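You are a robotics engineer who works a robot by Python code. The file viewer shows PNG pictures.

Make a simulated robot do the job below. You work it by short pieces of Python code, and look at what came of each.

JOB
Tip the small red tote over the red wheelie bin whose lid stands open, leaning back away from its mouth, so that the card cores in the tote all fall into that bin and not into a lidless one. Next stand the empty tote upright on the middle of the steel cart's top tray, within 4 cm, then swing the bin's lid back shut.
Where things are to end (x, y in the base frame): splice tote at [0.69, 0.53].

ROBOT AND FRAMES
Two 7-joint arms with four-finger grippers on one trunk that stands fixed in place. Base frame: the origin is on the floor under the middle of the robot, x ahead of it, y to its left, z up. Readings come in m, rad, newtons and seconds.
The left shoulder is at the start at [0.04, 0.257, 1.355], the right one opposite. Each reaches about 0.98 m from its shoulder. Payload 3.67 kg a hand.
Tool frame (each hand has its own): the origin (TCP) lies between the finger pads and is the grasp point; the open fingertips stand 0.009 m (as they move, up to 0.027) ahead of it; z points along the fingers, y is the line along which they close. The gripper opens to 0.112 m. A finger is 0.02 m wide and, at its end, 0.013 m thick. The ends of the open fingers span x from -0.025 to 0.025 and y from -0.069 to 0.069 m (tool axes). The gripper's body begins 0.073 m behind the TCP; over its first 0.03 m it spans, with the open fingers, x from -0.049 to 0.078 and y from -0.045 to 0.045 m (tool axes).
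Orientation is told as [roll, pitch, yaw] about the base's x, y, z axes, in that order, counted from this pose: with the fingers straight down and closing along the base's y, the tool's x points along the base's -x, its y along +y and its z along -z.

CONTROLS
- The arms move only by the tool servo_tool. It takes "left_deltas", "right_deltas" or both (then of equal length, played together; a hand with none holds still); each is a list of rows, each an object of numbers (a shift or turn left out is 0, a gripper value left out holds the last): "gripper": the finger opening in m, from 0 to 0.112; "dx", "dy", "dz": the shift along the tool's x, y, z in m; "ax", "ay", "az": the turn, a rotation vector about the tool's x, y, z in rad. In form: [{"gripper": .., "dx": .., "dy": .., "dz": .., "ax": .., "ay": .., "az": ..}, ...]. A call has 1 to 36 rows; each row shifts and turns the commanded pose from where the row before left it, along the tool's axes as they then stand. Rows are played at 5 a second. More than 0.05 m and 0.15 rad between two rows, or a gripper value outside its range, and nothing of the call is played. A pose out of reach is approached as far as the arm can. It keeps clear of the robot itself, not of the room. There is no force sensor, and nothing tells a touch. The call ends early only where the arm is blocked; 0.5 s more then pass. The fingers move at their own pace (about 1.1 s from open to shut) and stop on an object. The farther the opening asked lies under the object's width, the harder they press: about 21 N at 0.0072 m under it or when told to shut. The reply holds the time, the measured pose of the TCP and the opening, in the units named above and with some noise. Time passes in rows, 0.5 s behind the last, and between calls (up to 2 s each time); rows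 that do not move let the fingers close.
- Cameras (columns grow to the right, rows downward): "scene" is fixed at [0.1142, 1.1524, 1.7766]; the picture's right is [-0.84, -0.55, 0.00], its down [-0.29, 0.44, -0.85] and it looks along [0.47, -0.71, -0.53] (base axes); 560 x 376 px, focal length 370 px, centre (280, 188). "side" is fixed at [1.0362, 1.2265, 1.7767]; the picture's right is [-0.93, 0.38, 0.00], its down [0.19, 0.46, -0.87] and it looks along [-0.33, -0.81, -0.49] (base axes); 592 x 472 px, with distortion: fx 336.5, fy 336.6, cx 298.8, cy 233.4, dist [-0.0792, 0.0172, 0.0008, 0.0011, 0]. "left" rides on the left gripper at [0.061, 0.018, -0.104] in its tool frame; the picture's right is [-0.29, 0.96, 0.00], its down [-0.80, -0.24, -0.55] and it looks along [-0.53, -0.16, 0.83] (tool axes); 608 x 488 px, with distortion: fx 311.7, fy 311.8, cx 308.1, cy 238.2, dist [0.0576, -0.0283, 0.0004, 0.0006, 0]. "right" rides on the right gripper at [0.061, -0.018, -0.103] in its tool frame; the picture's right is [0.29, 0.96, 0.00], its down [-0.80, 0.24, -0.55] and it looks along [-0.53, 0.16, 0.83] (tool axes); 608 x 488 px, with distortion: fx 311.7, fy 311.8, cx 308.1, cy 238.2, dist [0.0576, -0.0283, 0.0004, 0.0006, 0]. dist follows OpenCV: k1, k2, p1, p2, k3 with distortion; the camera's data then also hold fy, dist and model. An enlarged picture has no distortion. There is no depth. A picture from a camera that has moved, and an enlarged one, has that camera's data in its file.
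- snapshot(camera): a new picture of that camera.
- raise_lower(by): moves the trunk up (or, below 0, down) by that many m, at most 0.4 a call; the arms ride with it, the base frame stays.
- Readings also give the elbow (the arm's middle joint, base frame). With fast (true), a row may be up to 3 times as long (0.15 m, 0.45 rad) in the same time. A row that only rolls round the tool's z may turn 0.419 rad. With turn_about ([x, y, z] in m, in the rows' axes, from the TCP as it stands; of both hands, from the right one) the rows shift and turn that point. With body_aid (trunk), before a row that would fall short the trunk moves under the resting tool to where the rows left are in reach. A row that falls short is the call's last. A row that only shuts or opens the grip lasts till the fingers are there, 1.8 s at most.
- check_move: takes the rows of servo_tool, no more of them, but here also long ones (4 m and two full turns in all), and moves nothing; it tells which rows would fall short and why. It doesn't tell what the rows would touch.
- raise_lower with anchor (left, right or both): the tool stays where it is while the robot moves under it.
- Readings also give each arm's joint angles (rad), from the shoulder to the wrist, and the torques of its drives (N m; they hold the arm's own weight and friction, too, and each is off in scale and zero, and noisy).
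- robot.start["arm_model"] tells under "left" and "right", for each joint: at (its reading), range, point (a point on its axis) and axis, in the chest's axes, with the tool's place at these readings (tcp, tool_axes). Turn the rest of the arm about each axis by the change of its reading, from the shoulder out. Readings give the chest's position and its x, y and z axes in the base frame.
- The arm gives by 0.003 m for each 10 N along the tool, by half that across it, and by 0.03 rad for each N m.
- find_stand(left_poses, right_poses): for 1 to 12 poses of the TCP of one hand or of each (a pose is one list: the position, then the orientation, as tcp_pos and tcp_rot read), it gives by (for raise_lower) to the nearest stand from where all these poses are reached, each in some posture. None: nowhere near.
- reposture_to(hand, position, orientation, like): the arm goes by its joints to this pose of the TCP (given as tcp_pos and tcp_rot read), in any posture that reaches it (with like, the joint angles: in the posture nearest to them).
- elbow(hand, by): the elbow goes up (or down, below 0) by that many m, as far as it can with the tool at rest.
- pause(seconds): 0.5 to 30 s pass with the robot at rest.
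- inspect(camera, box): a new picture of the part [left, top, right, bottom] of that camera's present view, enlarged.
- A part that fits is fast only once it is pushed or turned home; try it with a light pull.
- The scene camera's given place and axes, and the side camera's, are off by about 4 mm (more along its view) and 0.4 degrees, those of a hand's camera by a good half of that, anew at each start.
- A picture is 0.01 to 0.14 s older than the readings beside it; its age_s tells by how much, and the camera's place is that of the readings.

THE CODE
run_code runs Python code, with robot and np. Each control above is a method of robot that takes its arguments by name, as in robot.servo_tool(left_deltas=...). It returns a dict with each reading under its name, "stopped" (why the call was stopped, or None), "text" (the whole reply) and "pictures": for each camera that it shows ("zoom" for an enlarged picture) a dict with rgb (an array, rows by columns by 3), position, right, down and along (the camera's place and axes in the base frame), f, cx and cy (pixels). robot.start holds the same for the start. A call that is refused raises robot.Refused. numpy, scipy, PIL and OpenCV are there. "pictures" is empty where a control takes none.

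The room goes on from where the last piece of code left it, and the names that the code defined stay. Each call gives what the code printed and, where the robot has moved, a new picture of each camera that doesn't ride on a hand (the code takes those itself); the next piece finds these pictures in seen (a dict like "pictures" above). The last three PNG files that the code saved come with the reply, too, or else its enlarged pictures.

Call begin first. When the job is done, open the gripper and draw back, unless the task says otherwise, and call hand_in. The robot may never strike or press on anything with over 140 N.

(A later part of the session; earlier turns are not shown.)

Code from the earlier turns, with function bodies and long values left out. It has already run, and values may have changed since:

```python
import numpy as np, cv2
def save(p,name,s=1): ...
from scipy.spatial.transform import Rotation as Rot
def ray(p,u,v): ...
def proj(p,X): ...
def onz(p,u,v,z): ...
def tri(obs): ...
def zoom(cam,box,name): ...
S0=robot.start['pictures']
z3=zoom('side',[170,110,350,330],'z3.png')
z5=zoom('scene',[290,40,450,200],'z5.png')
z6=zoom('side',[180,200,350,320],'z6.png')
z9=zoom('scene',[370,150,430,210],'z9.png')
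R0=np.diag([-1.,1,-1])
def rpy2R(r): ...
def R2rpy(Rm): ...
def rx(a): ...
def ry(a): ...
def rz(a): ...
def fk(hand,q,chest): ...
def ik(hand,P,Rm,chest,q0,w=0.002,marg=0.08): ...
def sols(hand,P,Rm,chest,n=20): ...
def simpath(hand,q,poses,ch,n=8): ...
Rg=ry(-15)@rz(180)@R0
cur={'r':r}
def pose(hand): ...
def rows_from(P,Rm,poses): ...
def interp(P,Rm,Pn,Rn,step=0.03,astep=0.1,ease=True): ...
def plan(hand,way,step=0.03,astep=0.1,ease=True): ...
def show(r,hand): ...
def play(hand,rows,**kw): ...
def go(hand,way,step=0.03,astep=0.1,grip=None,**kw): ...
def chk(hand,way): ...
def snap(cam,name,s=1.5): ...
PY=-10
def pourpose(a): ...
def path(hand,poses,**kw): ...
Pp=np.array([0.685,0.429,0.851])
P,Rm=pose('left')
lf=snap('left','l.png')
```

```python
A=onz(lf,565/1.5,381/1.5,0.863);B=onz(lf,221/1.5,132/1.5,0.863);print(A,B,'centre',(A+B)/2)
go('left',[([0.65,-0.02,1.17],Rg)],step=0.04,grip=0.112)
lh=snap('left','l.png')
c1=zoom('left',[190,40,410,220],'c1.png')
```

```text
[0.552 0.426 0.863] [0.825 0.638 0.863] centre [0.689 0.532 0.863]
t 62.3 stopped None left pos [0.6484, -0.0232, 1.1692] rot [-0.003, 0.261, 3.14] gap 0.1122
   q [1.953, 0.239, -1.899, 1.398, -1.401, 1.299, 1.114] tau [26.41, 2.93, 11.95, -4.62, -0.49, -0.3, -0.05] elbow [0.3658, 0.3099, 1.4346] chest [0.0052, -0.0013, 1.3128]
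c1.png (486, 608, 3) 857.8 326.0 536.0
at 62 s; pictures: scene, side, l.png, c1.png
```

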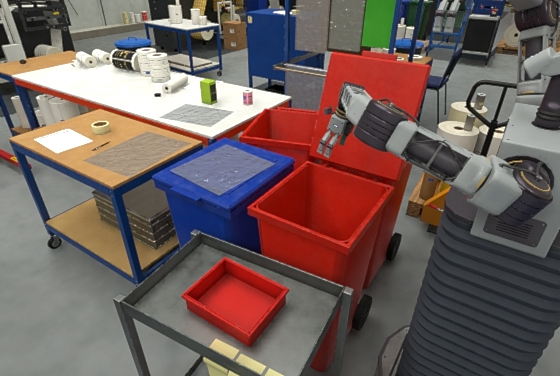

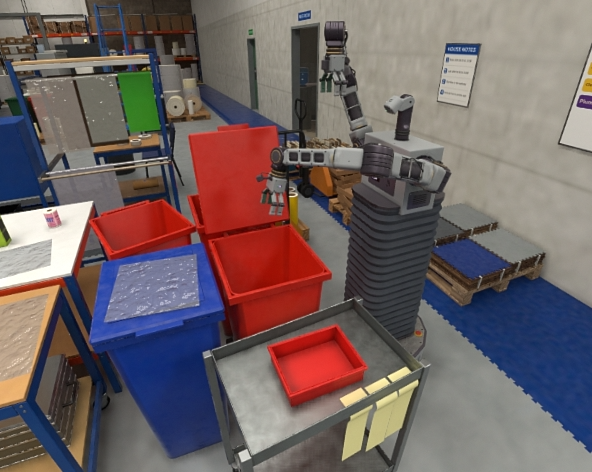

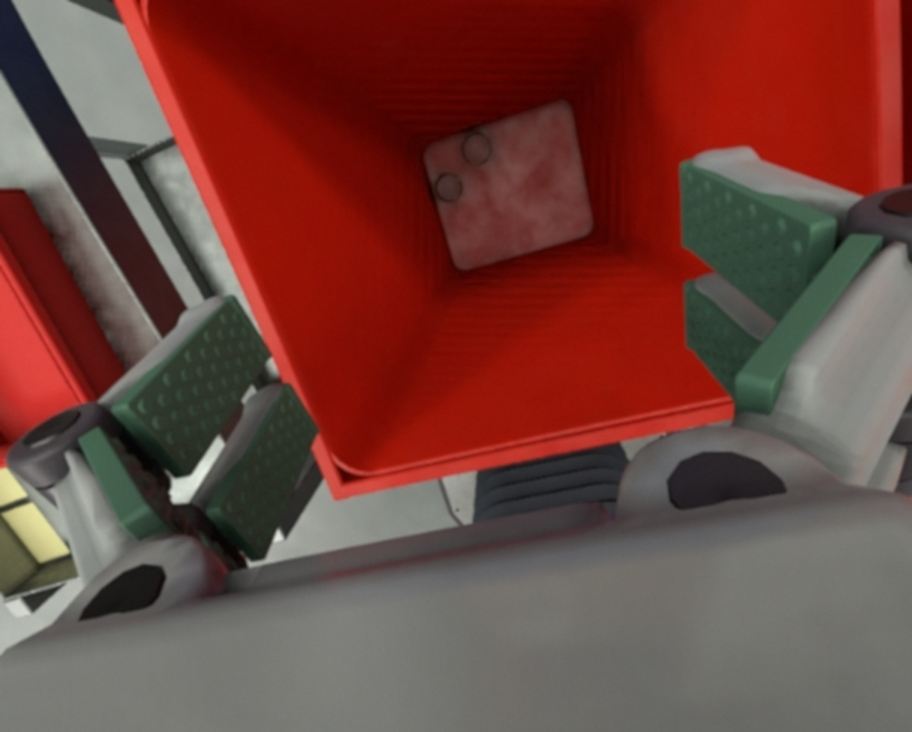

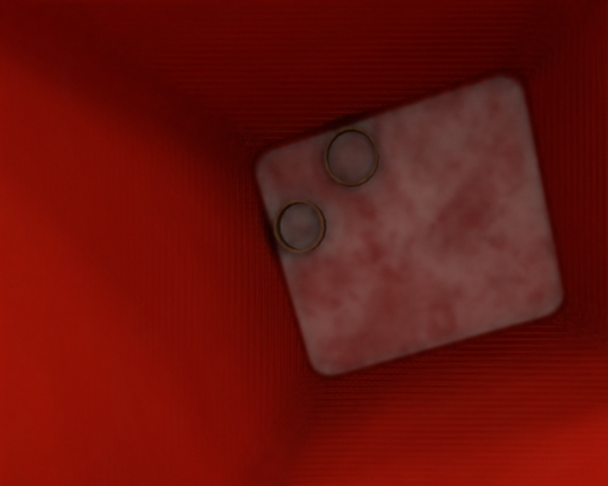

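```python
Rv=rx(-80)@ry(-35)@rz(180)@R0
go('left',[([0.60,0.12,1.25],Rv)],step=0.04,astep=0.12)
li=snap('left','l.png')
d1=zoom('side',[85,290,235,360],'d1.png')
d2=zoom('scene',[145,160,245,230],'d2.png')
```

```text
t 65.7 stopped None left pos [0.6002, 0.1222, 1.2501] rot [1.43, 0.102, -2.538] gap 0.1122
   q [1.368, 1.243, -1.433, 2.098, -0.977, 0.159, 0.78] tau [17.98, 2.53, 13.66, 1.23, 0.09, -1.41, -0.01] elbow [0.1798, 0.5766, 1.2899] chest [0.0061, 0.0014, 1.3149]
d1.png (476, 592, 3) 1251.3 830.5 -113.1
d2.png (376, 560, 3) 1985.7 736.6 150.4
at 66 s; pictures: scene, side, l.png, d1.png, d2.png
```

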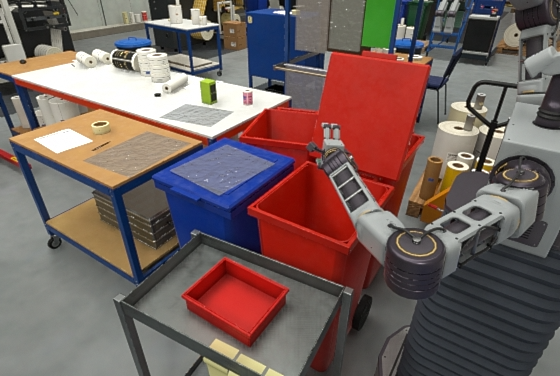

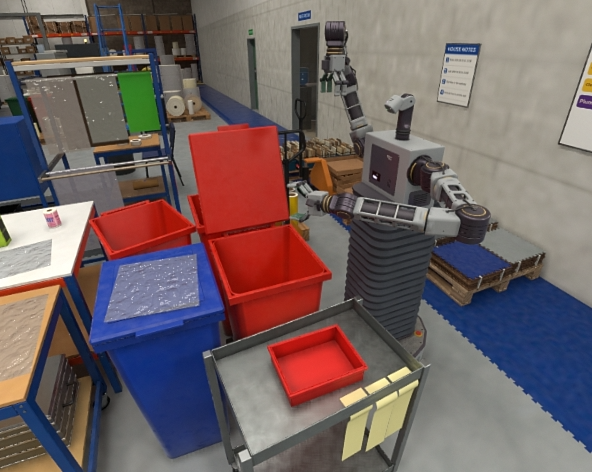

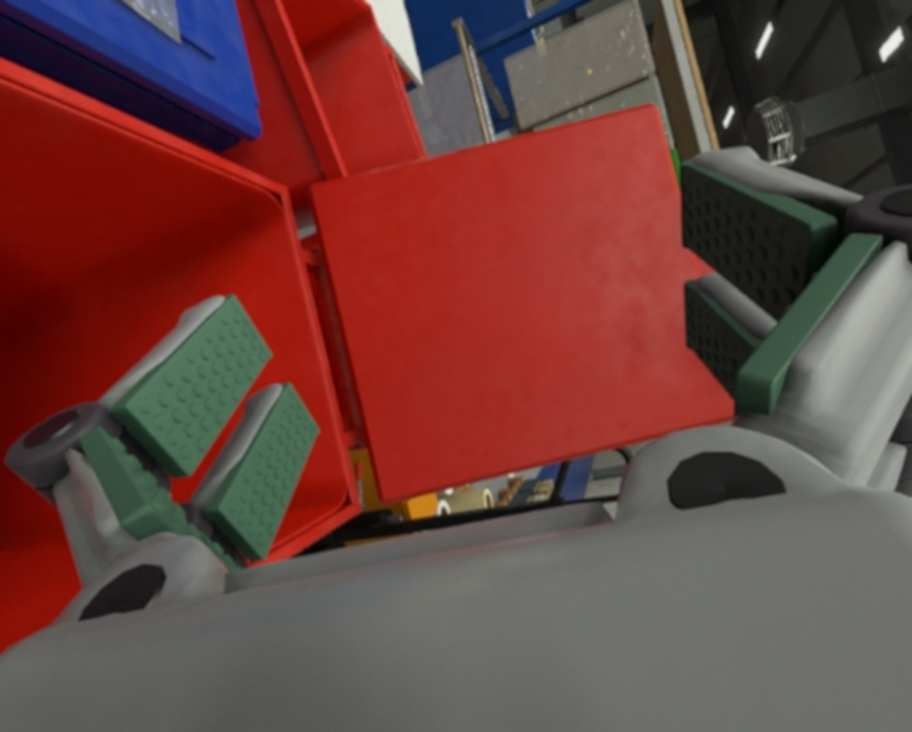

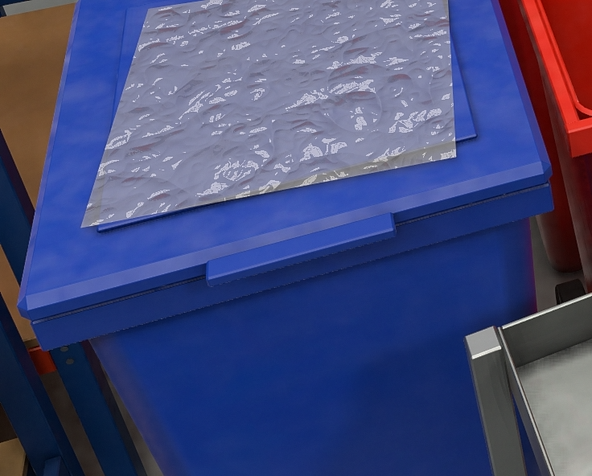

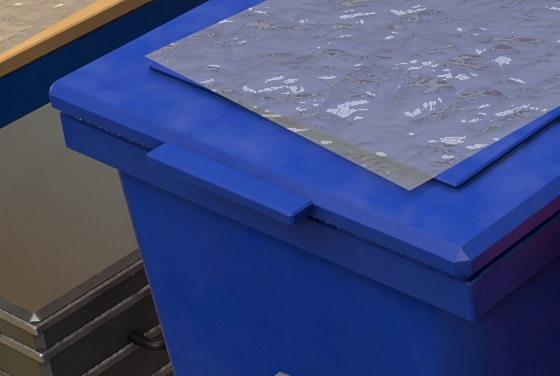

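```python
H=np.array([0,-0.325,0.912])
def uvec(t): t=np.radians(t); return np.array([0,np.cos(t),np.sin(t)])
def nvec(t): t=np.radians(t); return np.array([0,-np.sin(t),np.cos(t)])
def lidpose(t,phi,flip,r=0.45,x=0.467,h=0.014):
    z=np.cos(np.radians(phi))*np.array([1.,0,0])+np.sin(np.radians(phi))*uvec(t)
    y=flip*nvec(t); xx=np.cross(y,z)
    return H+r*uvec(t)+h*nvec(t)+np.array([x,0,0]),np.stack([xx,y,z],1)
import itertools
for cz,flip,(p0,p1) in itertools.product((1.05,1.2),(1,-1),((0,0),(-30,20),(-20,-20))):
    ch=np.array([0.005,0,cz])
    ts=np.linspace(110,2,7)
    poses=[lidpose(t,np.interp(t,[0,55,110],[p1,p0,p0]),flip) for t in ts]
    best=[]
    for q in sols('right',*poses[0],ch,10):
        w,mm,qs=simpath('right',q,poses,ch,3)
        best.append((w>0.003,-mm,w,qs))
    if not best: print(cz,flip,p0,p1,'none'); continue
    best.sort(key=lambda b:b[:3]); b=best[0]
    print(cz,flip,p0,p1,'err',round(b[2],4),'marg',round(-b[1],2))
    if not b[0]:
        for q in b[3][::2]:
            pts=fk('right',q,ch)[2]; print('     ',q.round(1),'elb',pts[3].round(2),'wr',pts[5].round(2))
```

```text
1.05 1 0 0 err 0.0 marg 0.14
      [ 2.4  1.8 -1.5  2.1 -1.8  1.   0.8] elb [ 0.01 -0.61  1.02] wr [ 0.25 -0.49  1.33]
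      [ 2.5  1.2 -1.5  2.3 -2.1  1.4  0.9] elb [ 0.15 -0.57  1.19] wr [ 0.25 -0.21  1.35]
      [ 2.4  0.4 -1.7  2.3 -2.4  1.7  1. ] elb [ 0.26 -0.37  1.3 ] wr [0.25 0.02 1.2 ]
      [ 2.2 -0.3 -2.1  2.1 -2.5  1.8  0.9] elb [ 0.32 -0.14  1.23] wr [0.25 0.12 0.94]
1.05 1 -30 20 err 0.0 marg 0.08
      [ 1.3  1.2 -0.   1.8 -1.7  1.8  0.6] elb [ 0.18 -0.58  1.05] wr [ 0.28 -0.53  1.43]
      [ 2.2  0.8 -1.1  2.  -1.9  1.9  0.8] elb [ 0.24 -0.5   1.21] wr [ 0.28 -0.18  1.45]
      [ 2.4  0.3 -1.6  2.1 -2.2  1.9  0.9] elb [ 0.28 -0.33  1.3 ] wr [0.25 0.06 1.23]
      [ 2.3 -0.1 -2.2  2.2 -2.8  1.6  1. ] elb [ 0.32 -0.18  1.26] wr [0.26 0.06 0.94]
1.05 1 -20 -20 err 0.0252 marg 0.08
1.05 -1 0 0 err 0.0 marg 0.15
      [ 2.4  1.8 -1.4  2.1  1.3 -1.   0.8] elb [ 0.01 -0.61  1.03] wr [ 0.25 -0.49  1.33]
      [ 2.4  1.2 -1.5  2.3  1.  -1.4  0.9] elb [ 0.15 -0.57  1.18] wr [ 0.25 -0.21  1.35]
      [ 2.4  0.4 -1.7  2.3  0.8 -1.7  1. ] elb [ 0.27 -0.37  1.3 ] wr [0.25 0.02 1.2 ]
      [ 2.2 -0.3 -2.1  2.1  0.7 -1.8  0.9] elb [ 0.32 -0.14  1.23] wr [0.25 0.12 0.94]
1.05 -1 -30 20 err 0.0 marg 0.09
      [ 2.3  1.5 -1.2  1.8 -1.4  1.5 -2.6] elb [ 0.08 -0.61  1.09] wr [ 0.28 -0.53  1.43]
      [ 2.4  0.9 -1.3  2.  -1.8  1.8 -2.4] elb [ 0.2  -0.51  1.24] wr [ 0.28 -0.18  1.45]
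      [ 2.4  0.3 -1.7  2.1 -2.1  1.8 -2.2] elb [ 0.28 -0.33  1.3 ] wr [0.25 0.06 1.23]
      [ 2.3 -0.1 -2.2  2.2 -2.8  1.6 -2.2] elb [ 0.32 -0.18  1.26] wr [0.26 0.06 0.94]
1.05 -1 -20 -20 err 0.2405 marg 0.08
1.2 1 0 0 err 0.2415 marg 0.08
1.2 1 -30 20 err 0.0 marg 0.08
      [ 1.8  1.9 -1.1  2.1  1.8 -1.1 -2.6] elb [-0.04 -0.6   1.2 ] wr [ 0.28 -0.53  1.43]
      [ 1.9  1.  -1.1  2.3  1.2 -1.8 -2.2] elb [ 0.23 -0.54  1.29] wr [ 0.28 -0.18  1.45]
      [ 2.2  0.2 -1.8  2.2  0.8 -1.9 -1.9] elb [ 0.33 -0.29  1.4 ] wr [0.25 0.06 1.23]
      [ 1.9 -0.3 -2.5  2.   0.2 -1.8 -2.1] elb [ 0.36 -0.13  1.28] wr [0.26 0.06 0.94]
1.2 1 -20 -20 err 0.2917 marg 0.08
1.2 -1 0 0 err 0.0624 marg 0.08
1.2 -1 -30 20 err 0.0 marg 0.08
      [ 2.8  1.9 -1.9  2.1  1.6 -1.4  0.5] elb [ 0.03 -0.6   1.13] wr [ 0.28 -0.53  1.43]
      [ 2.7  1.1 -1.9  2.3  1.4 -1.5  1.1] elb [ 0.13 -0.55  1.38] wr [ 0.28 -0.18  1.45]
      [ 2.6  0.  -2.   2.2  1.1 -1.6  1.4] elb [ 0.25 -0.25  1.49] wr [0.25 0.06 1.23]
      [ 1.9 -0.3 -2.5  2.   0.2 -1.8  1.1] elb [ 0.36 -0.13  1.28] wr [0.26 0.06 0.94]
1.2 -1 -20 -20 err 0.2918 marg 0.08
at 66 s; pictures: none, as the robot has not moved
```

```python
Rl=rx(-40)@ry(-35)@rz(180)@R0
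go('left',[([0.60,0.25,1.52],Rl)],step=0.04,astep=0.12)
cur['r']=robot.raise_lower(by=1.09-cur['r']['chest position'][2]); show(cur['r'],'left'); show(cur['r'],'right')
PH=-15
pre=lidpose(110.5,PH,-1,r=0.43,x=0.37)
print(pre)
mid=([0.33,-0.36,1.38],ry(-30)@R0)
chk('right',[mid,pre]+[lidpose(t,PH,-1,r=0.43) for t in (110.5,100,90,80,70,65)]+[lidpose(65,PH,-1,r=0.43,x=0.40)])
```

```text
t 68.5 stopped None left pos [0.6004, 0.2518, 1.52] rot [0.798, 0.455, -2.717] gap 0.1122
   q [2.119, 1.065, -1.391, 1.632, -1.185, 1.3, 0.941] tau [18.08, -5.73, 11.43, -2.74, 0.03, -1.44, 0.01] elbow [0.2079, 0.5491, 1.4176] chest [0.0048, 0.0013, 1.3101]
t 71.8 stopped None left pos [0.5984, 0.2494, 1.3014] rot [0.798, 0.455, -2.717] gap 0.1122
   q [2.121, 1.072, -1.403, 1.639, -1.182, 1.292, 0.939] tau [17.96, -5.72, 11.24, -2.79, -0.04, -1.45, -0.07] elbow [0.2027, 0.5511, 1.2014] chest [0.0035, 0.0014, 1.0957]
t 71.8 stopped None right pos [0.3394, -0.0849, 1.3942] rot [-0.001, 0.003, 0.001] gap 0.1122
   q [2.915, 0.4, -1.991, 1.37, -0.412, 2.011, -2.171] tau [11.81, 1.22, 3.06, -10.79, -0.09, -0.07, -0.11] elbow [0.1287, -0.3659, 1.4211] chest [0.0035, 0.0014, 1.0957]
(array([ 0.37 , -0.489,  1.31 ]), array([[-0.259, -0.   ,  0.966],
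       [ 0.338,  0.937,  0.091],
       [-0.905,  0.35 , -0.242]]))
right hand would fall short: row 1 (row 1: joint 1, 6 at its end (1 is at the shoulder); short by 0.093 m and 0.175 rad; another posture of the arm reaches the last pose; with body_aid the robot looks for a place from which the rows are in reach)
at 72 s; pictures: scene, side
```

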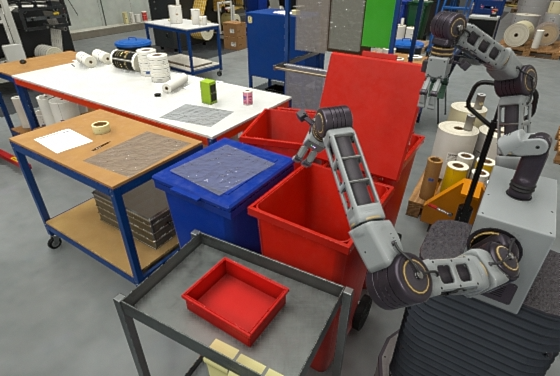

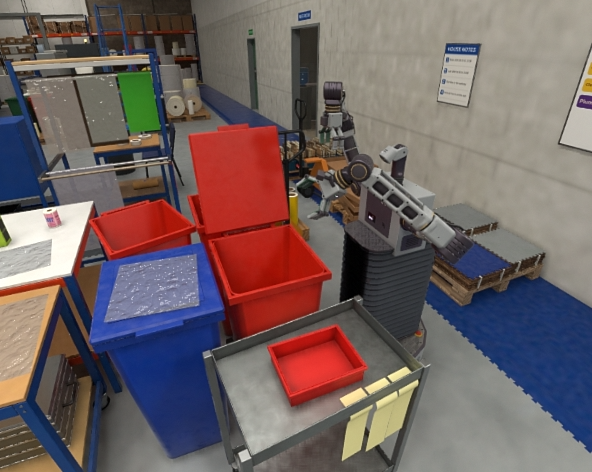

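```python
ch=np.array(cur['r']['chest position'])
qn=np.array(cur['r']['right_joint angles'])
qp,e=ik('right',*pre,ch,np.array([2.4,1.6,-1.4,2.0,-1.5,1.2,-2.5])); print(qp,e)
ps=[]
for s in np.linspace(0,1,11)[1:]:
    p,Rm,pts,_=fk('right',qn+(qp-qn)*s,ch); Rm=Rot.from_matrix(Rm).as_matrix(); ps.append((p,Rm)); print(round(s,1),p,Rm[:,2],pts[3],pts[5])
chk('right',ps+[pre]+[lidpose(t,PH,-1,r=0.43) for t in (110.5,100,90,80,70,65)]+[lidpose(65,PH,-1,r=0.43,x=0.40)])
```

```text
[ 2.447  1.961 -1.348  2.246 -1.471  1.292 -2.517] 7.875180012752504e-06
0.1 [ 0.353 -0.122  1.391] [ 0.078  0.099 -0.992] [ 0.134 -0.416  1.397] [ 0.336 -0.144  1.611]
0.2 [ 0.37  -0.159  1.383] [ 0.163  0.194 -0.967] [ 0.137 -0.462  1.366] [ 0.334 -0.202  1.598]
0.3 [ 0.385 -0.196  1.375] [ 0.261  0.281 -0.923] [ 0.135 -0.504  1.328] [ 0.328 -0.258  1.58 ]
0.4 [ 0.398 -0.234  1.366] [ 0.37   0.352 -0.86 ] [ 0.128 -0.54   1.287] [ 0.316 -0.312  1.557]
0.5 [ 0.408 -0.273  1.358] [ 0.487  0.398 -0.777] [ 0.114 -0.569  1.242] [ 0.3   -0.361  1.53 ]
0.6 [ 0.413 -0.315  1.349] [ 0.607  0.413 -0.679] [ 0.095 -0.59   1.195] [ 0.278 -0.406  1.5  ]
0.7 [ 0.413 -0.358  1.34 ] [ 0.723  0.389 -0.571] [ 0.07  -0.604  1.148] [ 0.252 -0.444  1.467]
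0.8 [ 0.406 -0.403  1.331] [ 0.827  0.326 -0.458] [ 0.039 -0.609  1.102] [ 0.223 -0.475  1.432]
0.9 [ 0.392 -0.447  1.321] [ 0.911  0.224 -0.347] [ 0.005 -0.605  1.059] [ 0.19  -0.497  1.397]
1.0 [ 0.37  -0.489  1.31 ] [ 0.966  0.091 -0.242] [-0.033 -0.593  1.02 ] [ 0.156 -0.509  1.364]
every row is in reach
at 72 s; pictures: scene, side
```

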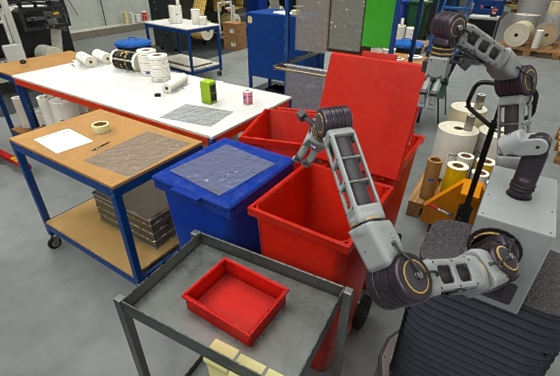

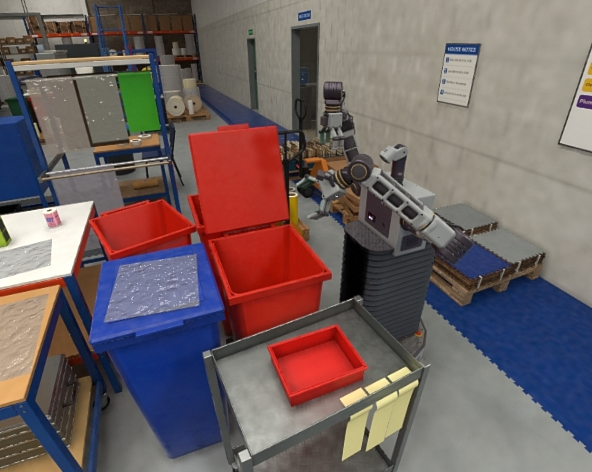

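```python
hj=tri([(S0['scene'],490,82),(S0['side'],301,99)]); print('pallet truck handle',hj)
ps2=[(p-np.array([0.018*np.sin(np.pi*(i+1)/10),0,0]),Rm) for i,(p,Rm) in enumerate(ps[:-1])]+[pre]
P,Rm=pose('right'); fine=[]
for Pn,Rn in ps2:
    fine+=interp(P,Rm,Pn,Rn,0.03,0.1,ease=False); P,Rm=Pn,Rn
if hj[0][1]<-0.9:
    path('right',fine)
    ra=snap('right','r.png')
    e1=zoom('scene',[380,30,500,200],'e1.png')
```

```text
pallet truck handle (array([ 0.244, -0.612,  1.429]), [0.0871, 0.0871])
at 72 s; pictures: none, as the robot has not moved
```

```python
print(tri([(S0['scene'],490,82),(z3,362,51)]))
print(tri([(S0['scene'],505,95),(z3,391,65)]))
e1=zoom('scene',[400,60,560,240],'e1.png')
e2=zoom('side',[270,90,370,240],'e2.png')
```

```text
(array([ 0.243, -0.861,  1.279]), [0.0012, 0.0012])
(array([ 0.165, -0.819,  1.24 ]), [0.0024, 0.0024])
e1.png (376, 560, 3) 772.2 -24.9 267.4
e2.png (476, 592, 3) 1049.9 228.7 455.6
at 72 s; pictures: e1.png, e2.png
```

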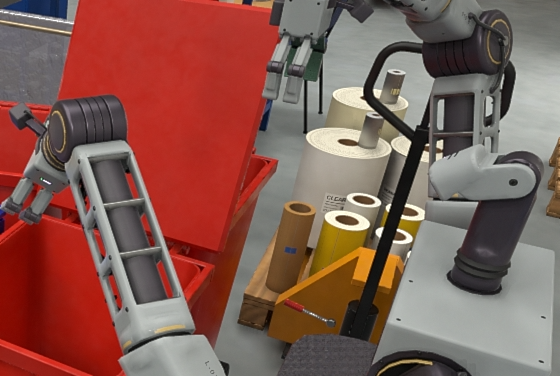

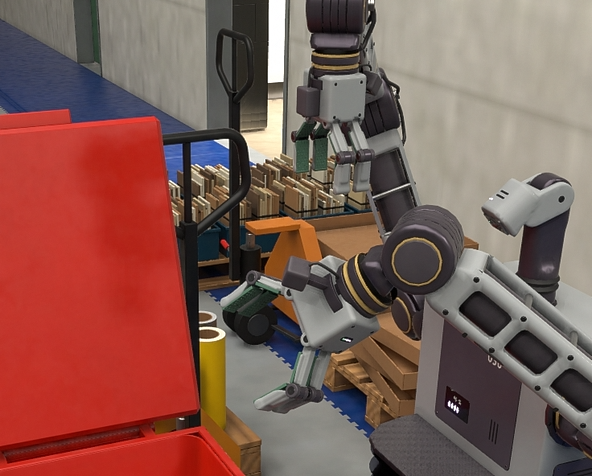

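```python
print('junction',tri([(e1,422,135),(e2,190,228)]))
print('right lower corner',tri([(e1,507,102),(e2,243,190)]))
print('right upper corner',tri([(e1,510,68),(e2,238,138)]))
for z in (1.05,1.1,1.15,1.2): print(z,onz(e1,422,135,z),onz(e2,190,228,z))
```

```text
junction (array([ 0.179, -1.113,  0.998]), [0.0036, 0.0036])
right lower corner (array([ 0.019, -1.165,  1.083]), [0.0174, 0.0174])
right upper corner (array([ 0.04 , -1.144,  1.194]), [0.0036, 0.0036])
1.05 [ 0.174 -0.951  1.05 ] [ 0.232 -0.968  1.05 ]
1.1 [ 0.17  -0.807  1.1  ] [ 0.288 -0.817  1.1  ]
1.15 [ 0.166 -0.662  1.15 ] [ 0.343 -0.666  1.15 ]
1.2 [ 0.162 -0.517  1.2  ] [ 0.398 -0.515  1.2  ]
at 72 s; pictures: none, as the robot has not moved
```

```python
path('right',fine)
ra=snap('right','r.png')
e1=zoom('scene',[380,30,500,200],'e1.png')
e2=zoom('side',[230,100,370,240],'e2.png')
```

```text
t 76.9 stopped None right pos [0.37, -0.4886, 1.3116] rot [0.98, -1.124, -0.927] gap 0.1122
   q [2.595, 1.948, -1.447, 2.244, -1.492, 1.347, -2.503] tau [4.61, -17.09, 5.14, -3.98, -0.38, -1.38, -0.07] elbow [-0.0162, -0.5954, 1.0105] chest [0.0028, -0.0002, 1.0937]
e1.png (376, 560, 3) 817.6 -59.3 349.5
e2.png (476, 592, 3) 1126.1 292.2 454.0
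at 77 s; pictures: scene, side, r.png, e1.png, e2.png
```

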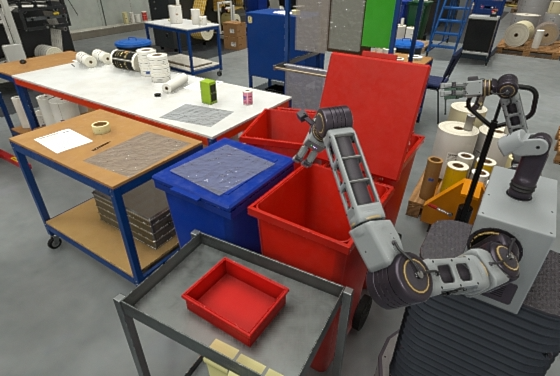

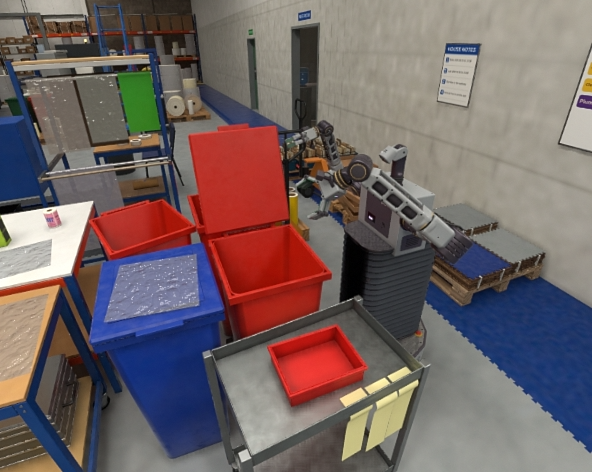

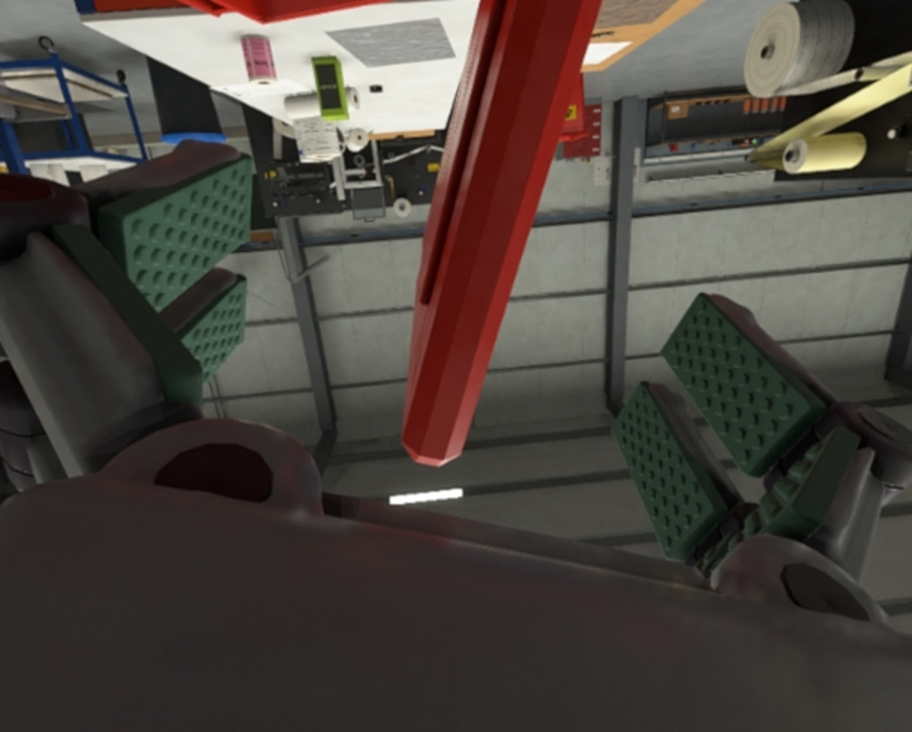

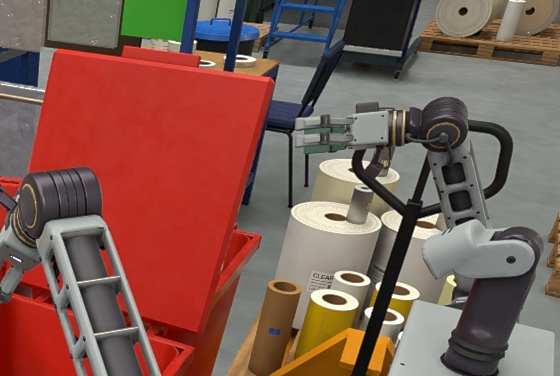

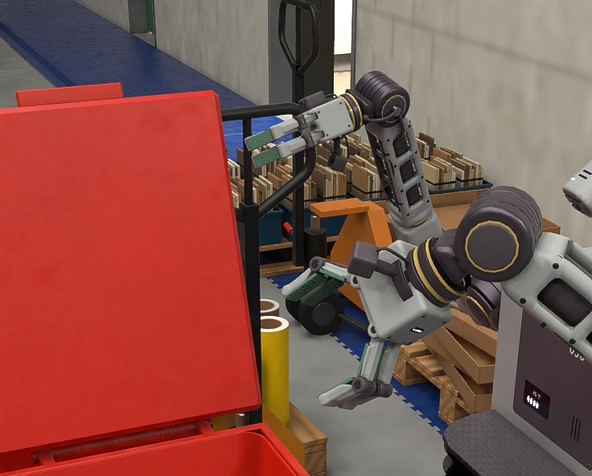

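```python
def onx(p,u,v,x):
    o,d=ray(p,u,v); return o+d*(x-o[0])/d[0]
print('top corner',tri([(ra,433/1.5,460/1.5),(e1,273,81),(e2,217,95)]))
def lidc(X,t): return np.array([X[0],(X-H)@uvec(t),(X-H)@nvec(t)])
for nm,(u,v,x) in dict(top_mid=(433,459,0.453),top_back=(402,440,0.461),top_front=(462,447,0.461),low_back=(503,0,0.461),low_front=(602,0,0.461),low_m1=(523,0,0.453),low_m2=(577,0,0.453)).items():
    X=onx(ra,u/1.5,v/1.5,x); print(nm,X,lidc(X,110.5))
print('bottom corner',tri([(z9,262,196),(e2,260,404)]),tri([(z9,257,191),(z6,380,97)]))
print('lid far bottom',tri([(z5,137,271),(z3,183,268),(li,311/1.5,185/1.5)]))
print('lid near bottom',tri([(z5,341,330),(z3,361,238),(li,383/1.5,501/1.5)]))
print('lid far top',tri([(z5,191,30),(z3,145,55),(li,655/1.5,105/1.5)]))
print('hinge lug',tri([(z9,160,186),(z6,326,117),(li,352/1.5,438/1.5)]))
print('tab', tri([(e1,199,56),(e2,121,84)]),tri([(e1,125,46),(e2,17,92)]))
f1=zoom('right',[240,0,420,320],'f1.png')
f2=zoom('scene',[370,165,410,195],'f2.png')
```

```text
top corner (array([ 0.454, -0.505,  1.396]), [0.0007, 0.0006, 0.0012])
top_mid [ 0.453 -0.504  1.395] [ 0.453  0.515 -0.001]
top_back [ 0.461 -0.519  1.387] [0.461 0.513 0.015]
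top_front [ 0.461 -0.489  1.395] [ 0.461  0.51  -0.015]
low_back [ 0.461 -0.459  1.21 ] [0.461 0.326 0.021]
low_front [ 0.461 -0.422  1.213] [ 0.461  0.316 -0.014]
low_m1 [ 0.453 -0.453  1.213] [0.453 0.327 0.015]
low_m2 [ 0.453 -0.434  1.214] [ 0.453  0.321 -0.004]
bottom corner (array([ 0.456, -0.329,  0.93 ]), [0.0019, 0.0019]) (array([ 0.46 , -0.328,  0.929]), [0.0017, 0.0017])
lid far bottom (array([ 0.911, -0.335,  0.931]), [0.0018, 0.0001, 0.0017])
lid near bottom (array([ 0.459, -0.317,  0.936]), [0.0009, 0.0034, 0.0033])
lid far top (array([ 0.905, -0.502,  1.401]), [0.0012, 0.0033, 0.0041])
hinge lug (array([ 0.542, -0.364,  0.888]), [0.0037, 0.0016, 0.0053])
tab (array([ 0.604, -0.52 ,  1.421]), [0.0003, 0.0003]) (array([ 0.761, -0.526,  1.42 ]), [0.0008, 0.0008])
f1.png (486, 608, 3) 482.4 270.6 360.3
f2.png (376, 560, 3) 4633.3 -1098.7 288.3
at 77 s; pictures: f1.png, f2.png
```

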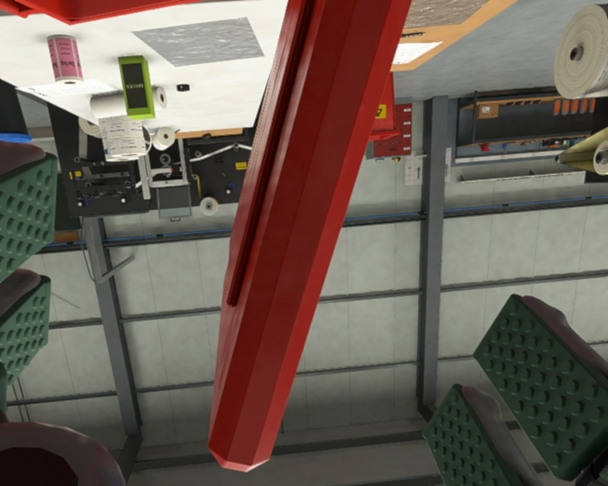

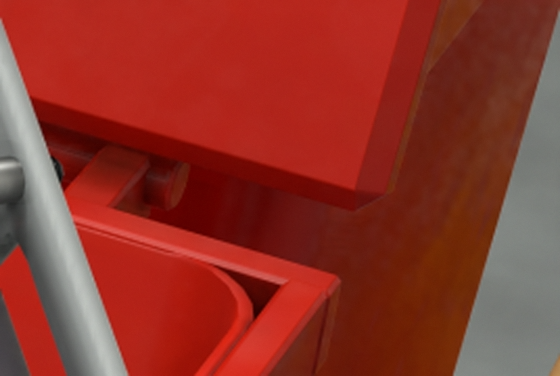

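```python
H=np.array([0,-0.322,0.913])
def RP(t,x=0.472): return lidpose(t,PH,-1,r=0.43,x=x,h=0.011)
go('right',[RP(109.5,0.41),RP(109.5)],step=0.02,grip=0.08)
rb=snap('right','r0.png')
play('right',[{'gripper':0.05},{'gripper':0.036},{}])
rc=snap('right','r.png')
e1=zoom('scene',[380,30,500,150],'e1.png')
```

```text
t 79.6 stopped None right pos [0.4713, -0.477, 1.3125] rot [0.934, -1.149, -0.895] gap 0.08
   q [2.438, 1.772, -1.534, 2.138, -1.644, 1.143, -2.449] tau [8.51, -14.84, 7.41, -4.06, -0.6, -1.49, -0.22] elbow [0.0127, -0.606, 1.0664] chest [0.0032, -0.0002, 1.0937]
t 80.7 stopped None right pos [0.4716, -0.477, 1.3128] rot [0.933, -1.147, -0.894] gap 0.0358
   q [2.436, 1.768, -1.532, 2.136, -1.644, 1.145, -2.447] tau [8.12, -14.97, 6.94, -3.68, -0.52, -1.4, -0.17] elbow [0.0144, -0.6098, 1.0654] chest [0.0032, -0.0002, 1.0937]
e1.png (376, 560, 3) 1158.3 -221.3 495.1
at 81 s; pictures: scene, side, r0.png, r.png, e1.png
```

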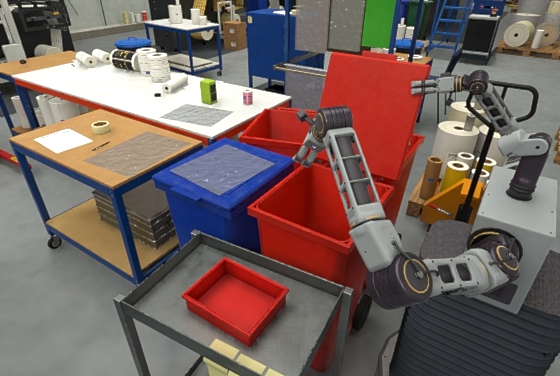

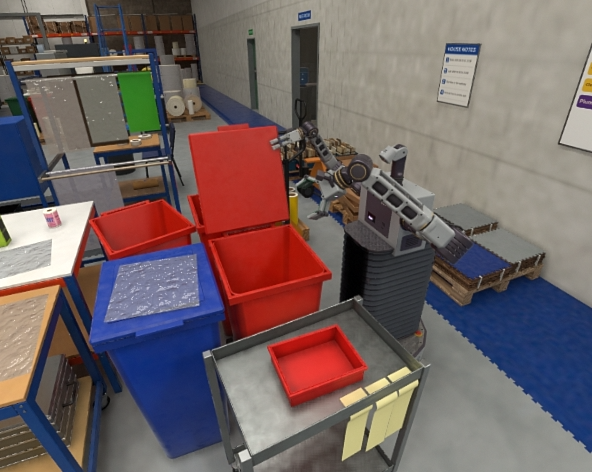

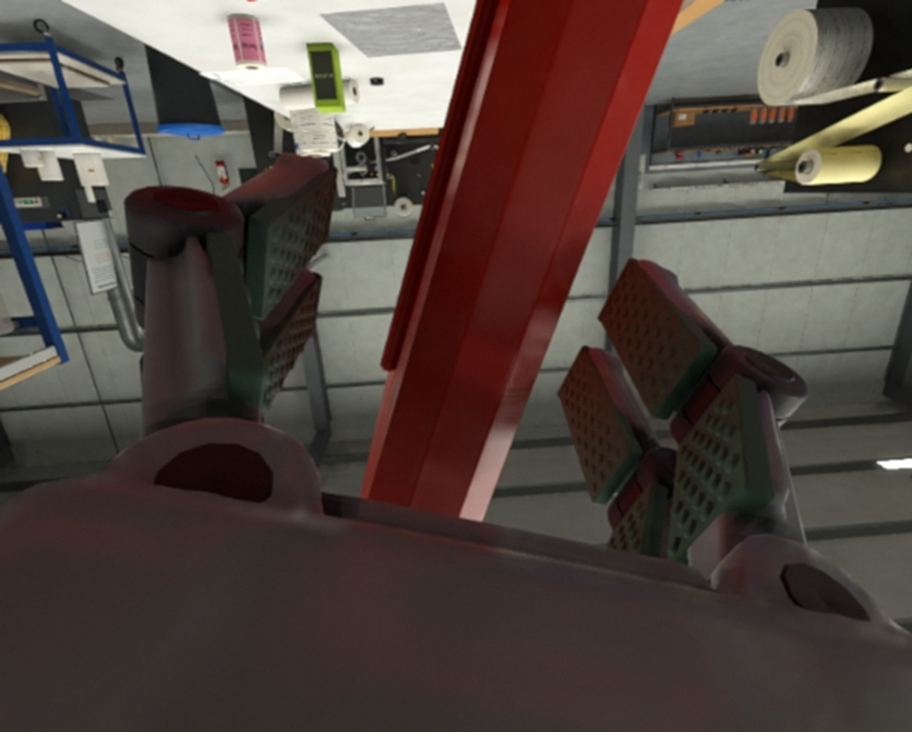

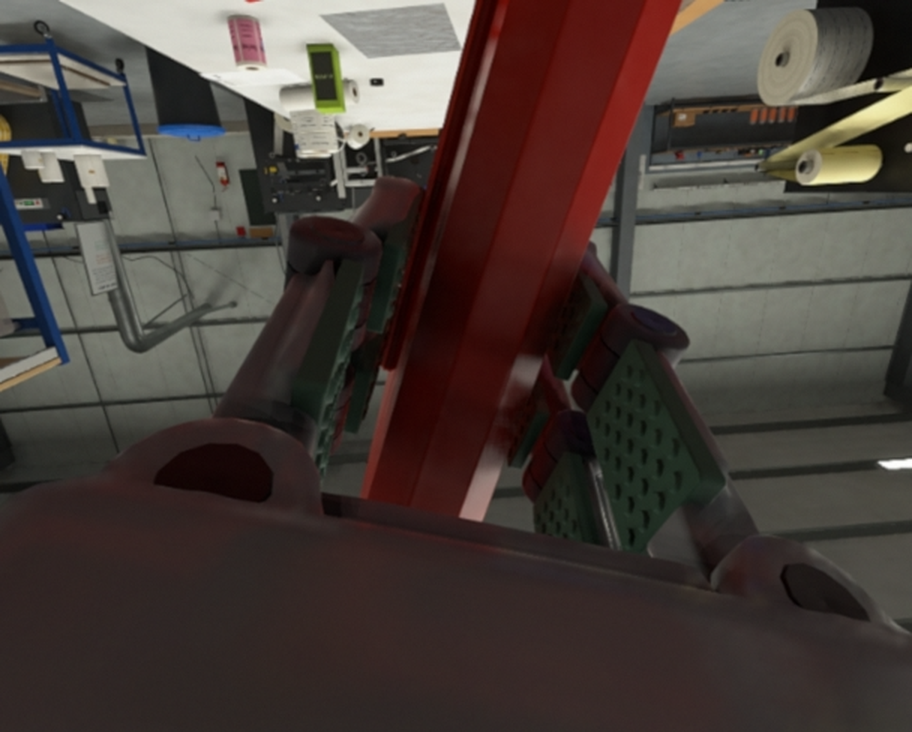

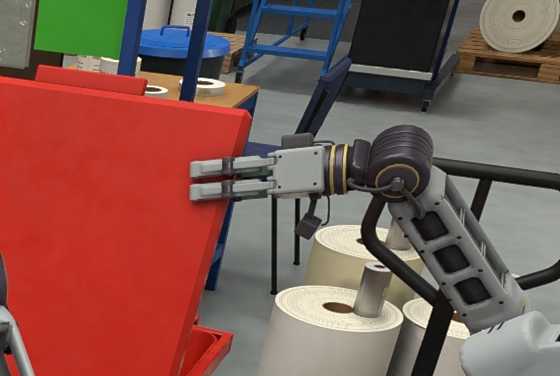

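```python
ts=np.r_[109,108,np.arange(106.5,69.5,-1.6),68.7,68]
path('right',[RP(t) for t in ts])
rc=snap('right','r.png')
e1=zoom('scene',[260,30,480,220],'e1.png')
e2=zoom('side',[180,110,370,300],'e2.png')
```

```text
t 87.2 stopped None right pos [0.4732, -0.1701, 1.3145] rot [-1.015, -1.107, 0.965] gap 0.036
   q [2.491, 0.983, -1.583, 2.314, -2.004, 1.56, -2.162] tau [12.7, -3.77, 6.5, -10.18, -1.89, 0.16, -0.07] elbow [0.174, -0.5323, 1.2686] chest [0.0037, 0.001, 1.0932]
e1.png (376, 560, 3) 731.6 101.9 312.7
e2.png (476, 592, 3) 827.5 356.6 310.2
at 87 s; pictures: scene, side, r.png, e1.png, e2.png
```

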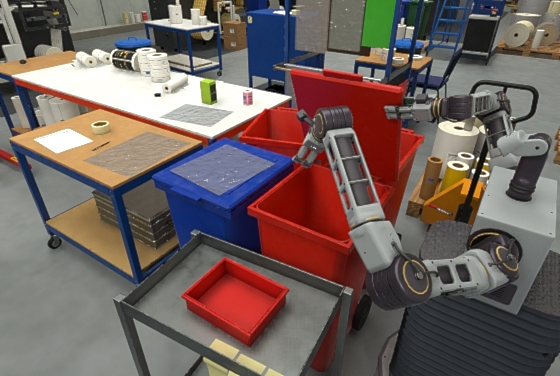

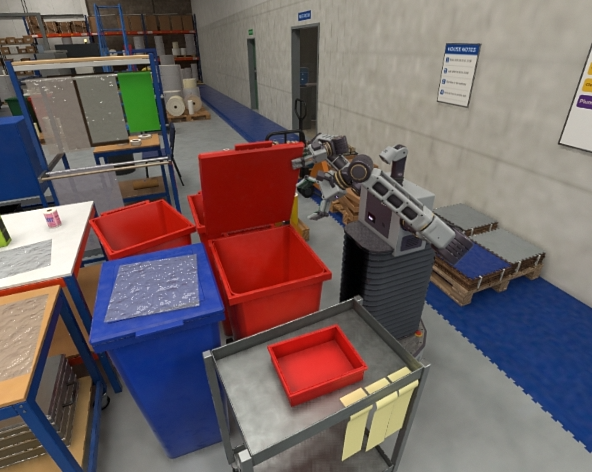

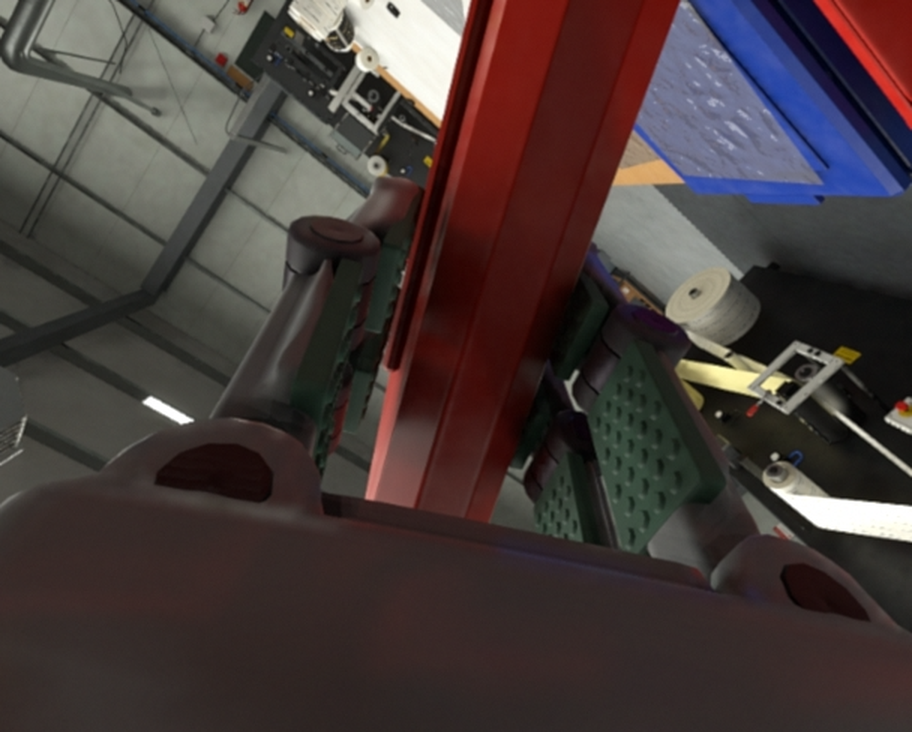

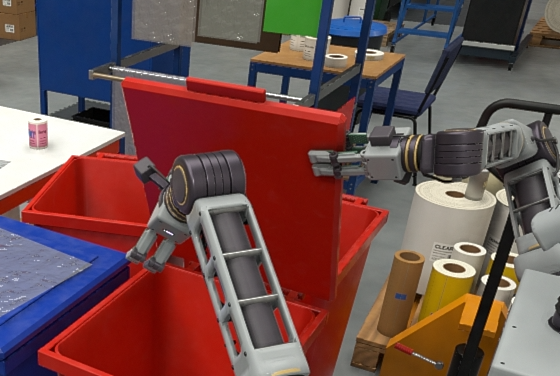

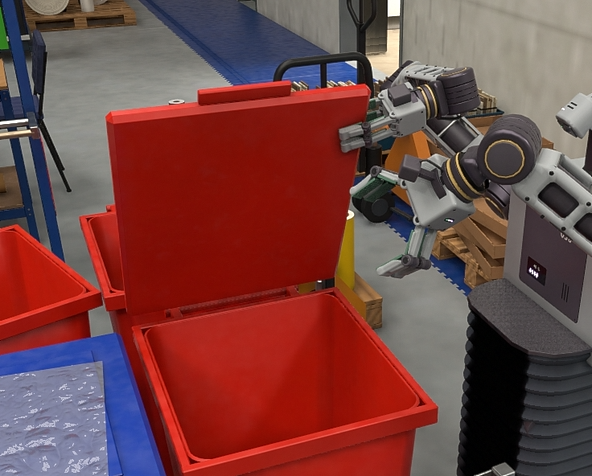

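```python
def LP(t,beta,gap=0.05,back=0.0,drop=0.0,phi=20,rC=0.545,hC=0.006,ins=0.0165,x=0.66):
    C=H+rC*uvec(t)+hC*nvec(t)+np.array([x,0,0])
    u,n=uvec(t+beta),nvec(t+beta); ph=np.radians(phi)
    z=-np.cos(ph)*u+np.sin(ph)*np.array([1.,0,0]); y=-n; xx=np.cross(y,z)
    tip=C-ins*u
    return tip+(gap/2-drop)*n-0.025*z+back*u,np.stack([xx,y,z],1)
print(LP(55,0),LP(0,20),pose('left')[1])
chk('right',[RP(60),RP(55),RP(55,0.41),RP(70,0.40),RP(90,0.38)])
chk('left',[LP(45,0,back=0.10),LP(55,0,back=0.06),LP(55,0)]+[LP(t,20*(1-t/55)) for t in (45,35,25,15,5,0)]+[LP(0,20,back=0.05,drop=0.008)])
```

```text
(array([ 0.651, -0.031,  1.383]), array([[-0.94 , -0.   ,  0.342],
       [-0.196,  0.819, -0.539],
       [-0.28 , -0.574, -0.77 ]])) (array([0.651, 0.221, 0.945]), array([[-0.94 , -0.   ,  0.342],
       [-0.321,  0.342, -0.883],
       [-0.117, -0.94 , -0.321]])) [[ 0.818  0.002  0.576]
 [ 0.371 -0.767 -0.524]
 [ 0.44   0.642 -0.627]]
every row is in reach
every row is in reach
at 87 s; pictures: scene, side
```

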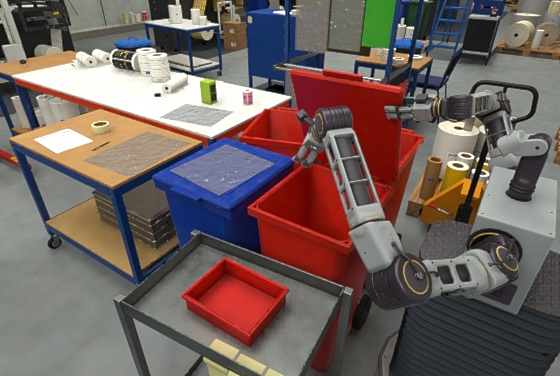

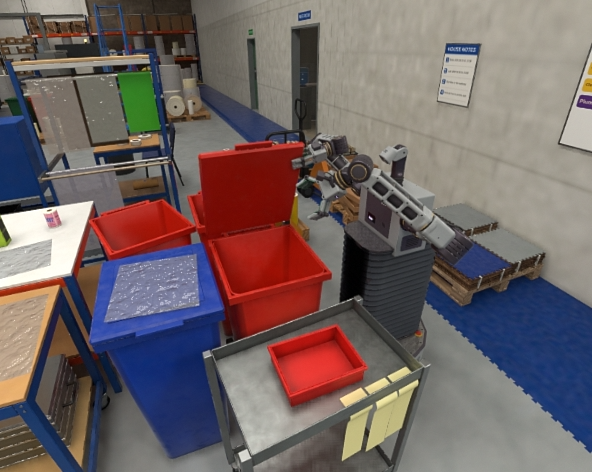

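```python
def LP(t,beta,gap=0.05,back=0.0,drop=0.0,phi=20,rC=0.545,hC=0.006,ins=0.0165,x=0.66):
    C=H+rC*uvec(t)+hC*nvec(t)+np.array([x,0,0])
    u,n=uvec(t+beta),nvec(t+beta); ph=np.radians(phi)
    z=-np.cos(ph)*u+np.sin(ph)*np.array([1.,0,0]); y=n; xx=np.cross(y,z)
    tip=C-ins*u
    return tip+(gap/2-drop)*n-0.025*z+back*u,np.stack([xx,y,z],1)
c=chk('left',[LP(45,0,back=0.10),LP(55,0,back=0.06),LP(55,0)]+[LP(t,20*(1-t/55)) for t in (45,35,25,15,5,0)]+[LP(0,20,back=0.05,drop=0.008)])
if 'every row' in c['text']:
    path('right',[RP(t) for t in np.r_[67.5,np.arange(66.3,55.9,-1.45),55.3,55]])
    go('left',[LP(45,0,back=0.10),LP(55,0,back=0.055,drop=0.015)],step=0.025,grip=0.05)
    lj=snap('left','l.png')
    e1=zoom('scene',[280,40,440,160],'e1.png')
    e2=zoom('side',[190,100,340,220],'e2.png')
```

```text
every row is in reach
t 89.9 stopped None right pos [0.4724, -0.0857, 1.2711] rot [-1.214, -0.913, 1.138] gap 0.036
   q [2.478, 0.684, -1.658, 2.295, -2.07, 1.676, -2.096] tau [15.15, 1.12, 7.14, -9.97, -2.04, 0.63, -0.04] elbow [0.2237, -0.4537, 1.3248] chest [0.0042, 0.0016, 1.0948]
t 94.2 stopped None left pos [0.65, 0.0152, 1.421] rot [0.65, 0.284, -2.936] gap 0.0494
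   q [2.269, 0.159, -1.393, 0.621, -1.086, 1.618, 0.82] tau [23.97, 2.68, 6.89, -1.68, 0.33, -1.07, -0.07] elbow [0.3058, 0.2819, 1.328] chest [0.0032, -0.0003, 1.0948]
e1.png (376, 560, 3) 1158.3 29.3 463.7
e2.png (476, 592, 3) 1301.5 430.5 527.8
at 94 s; pictures: scene, side, l.png, e1.png, e2.png
```

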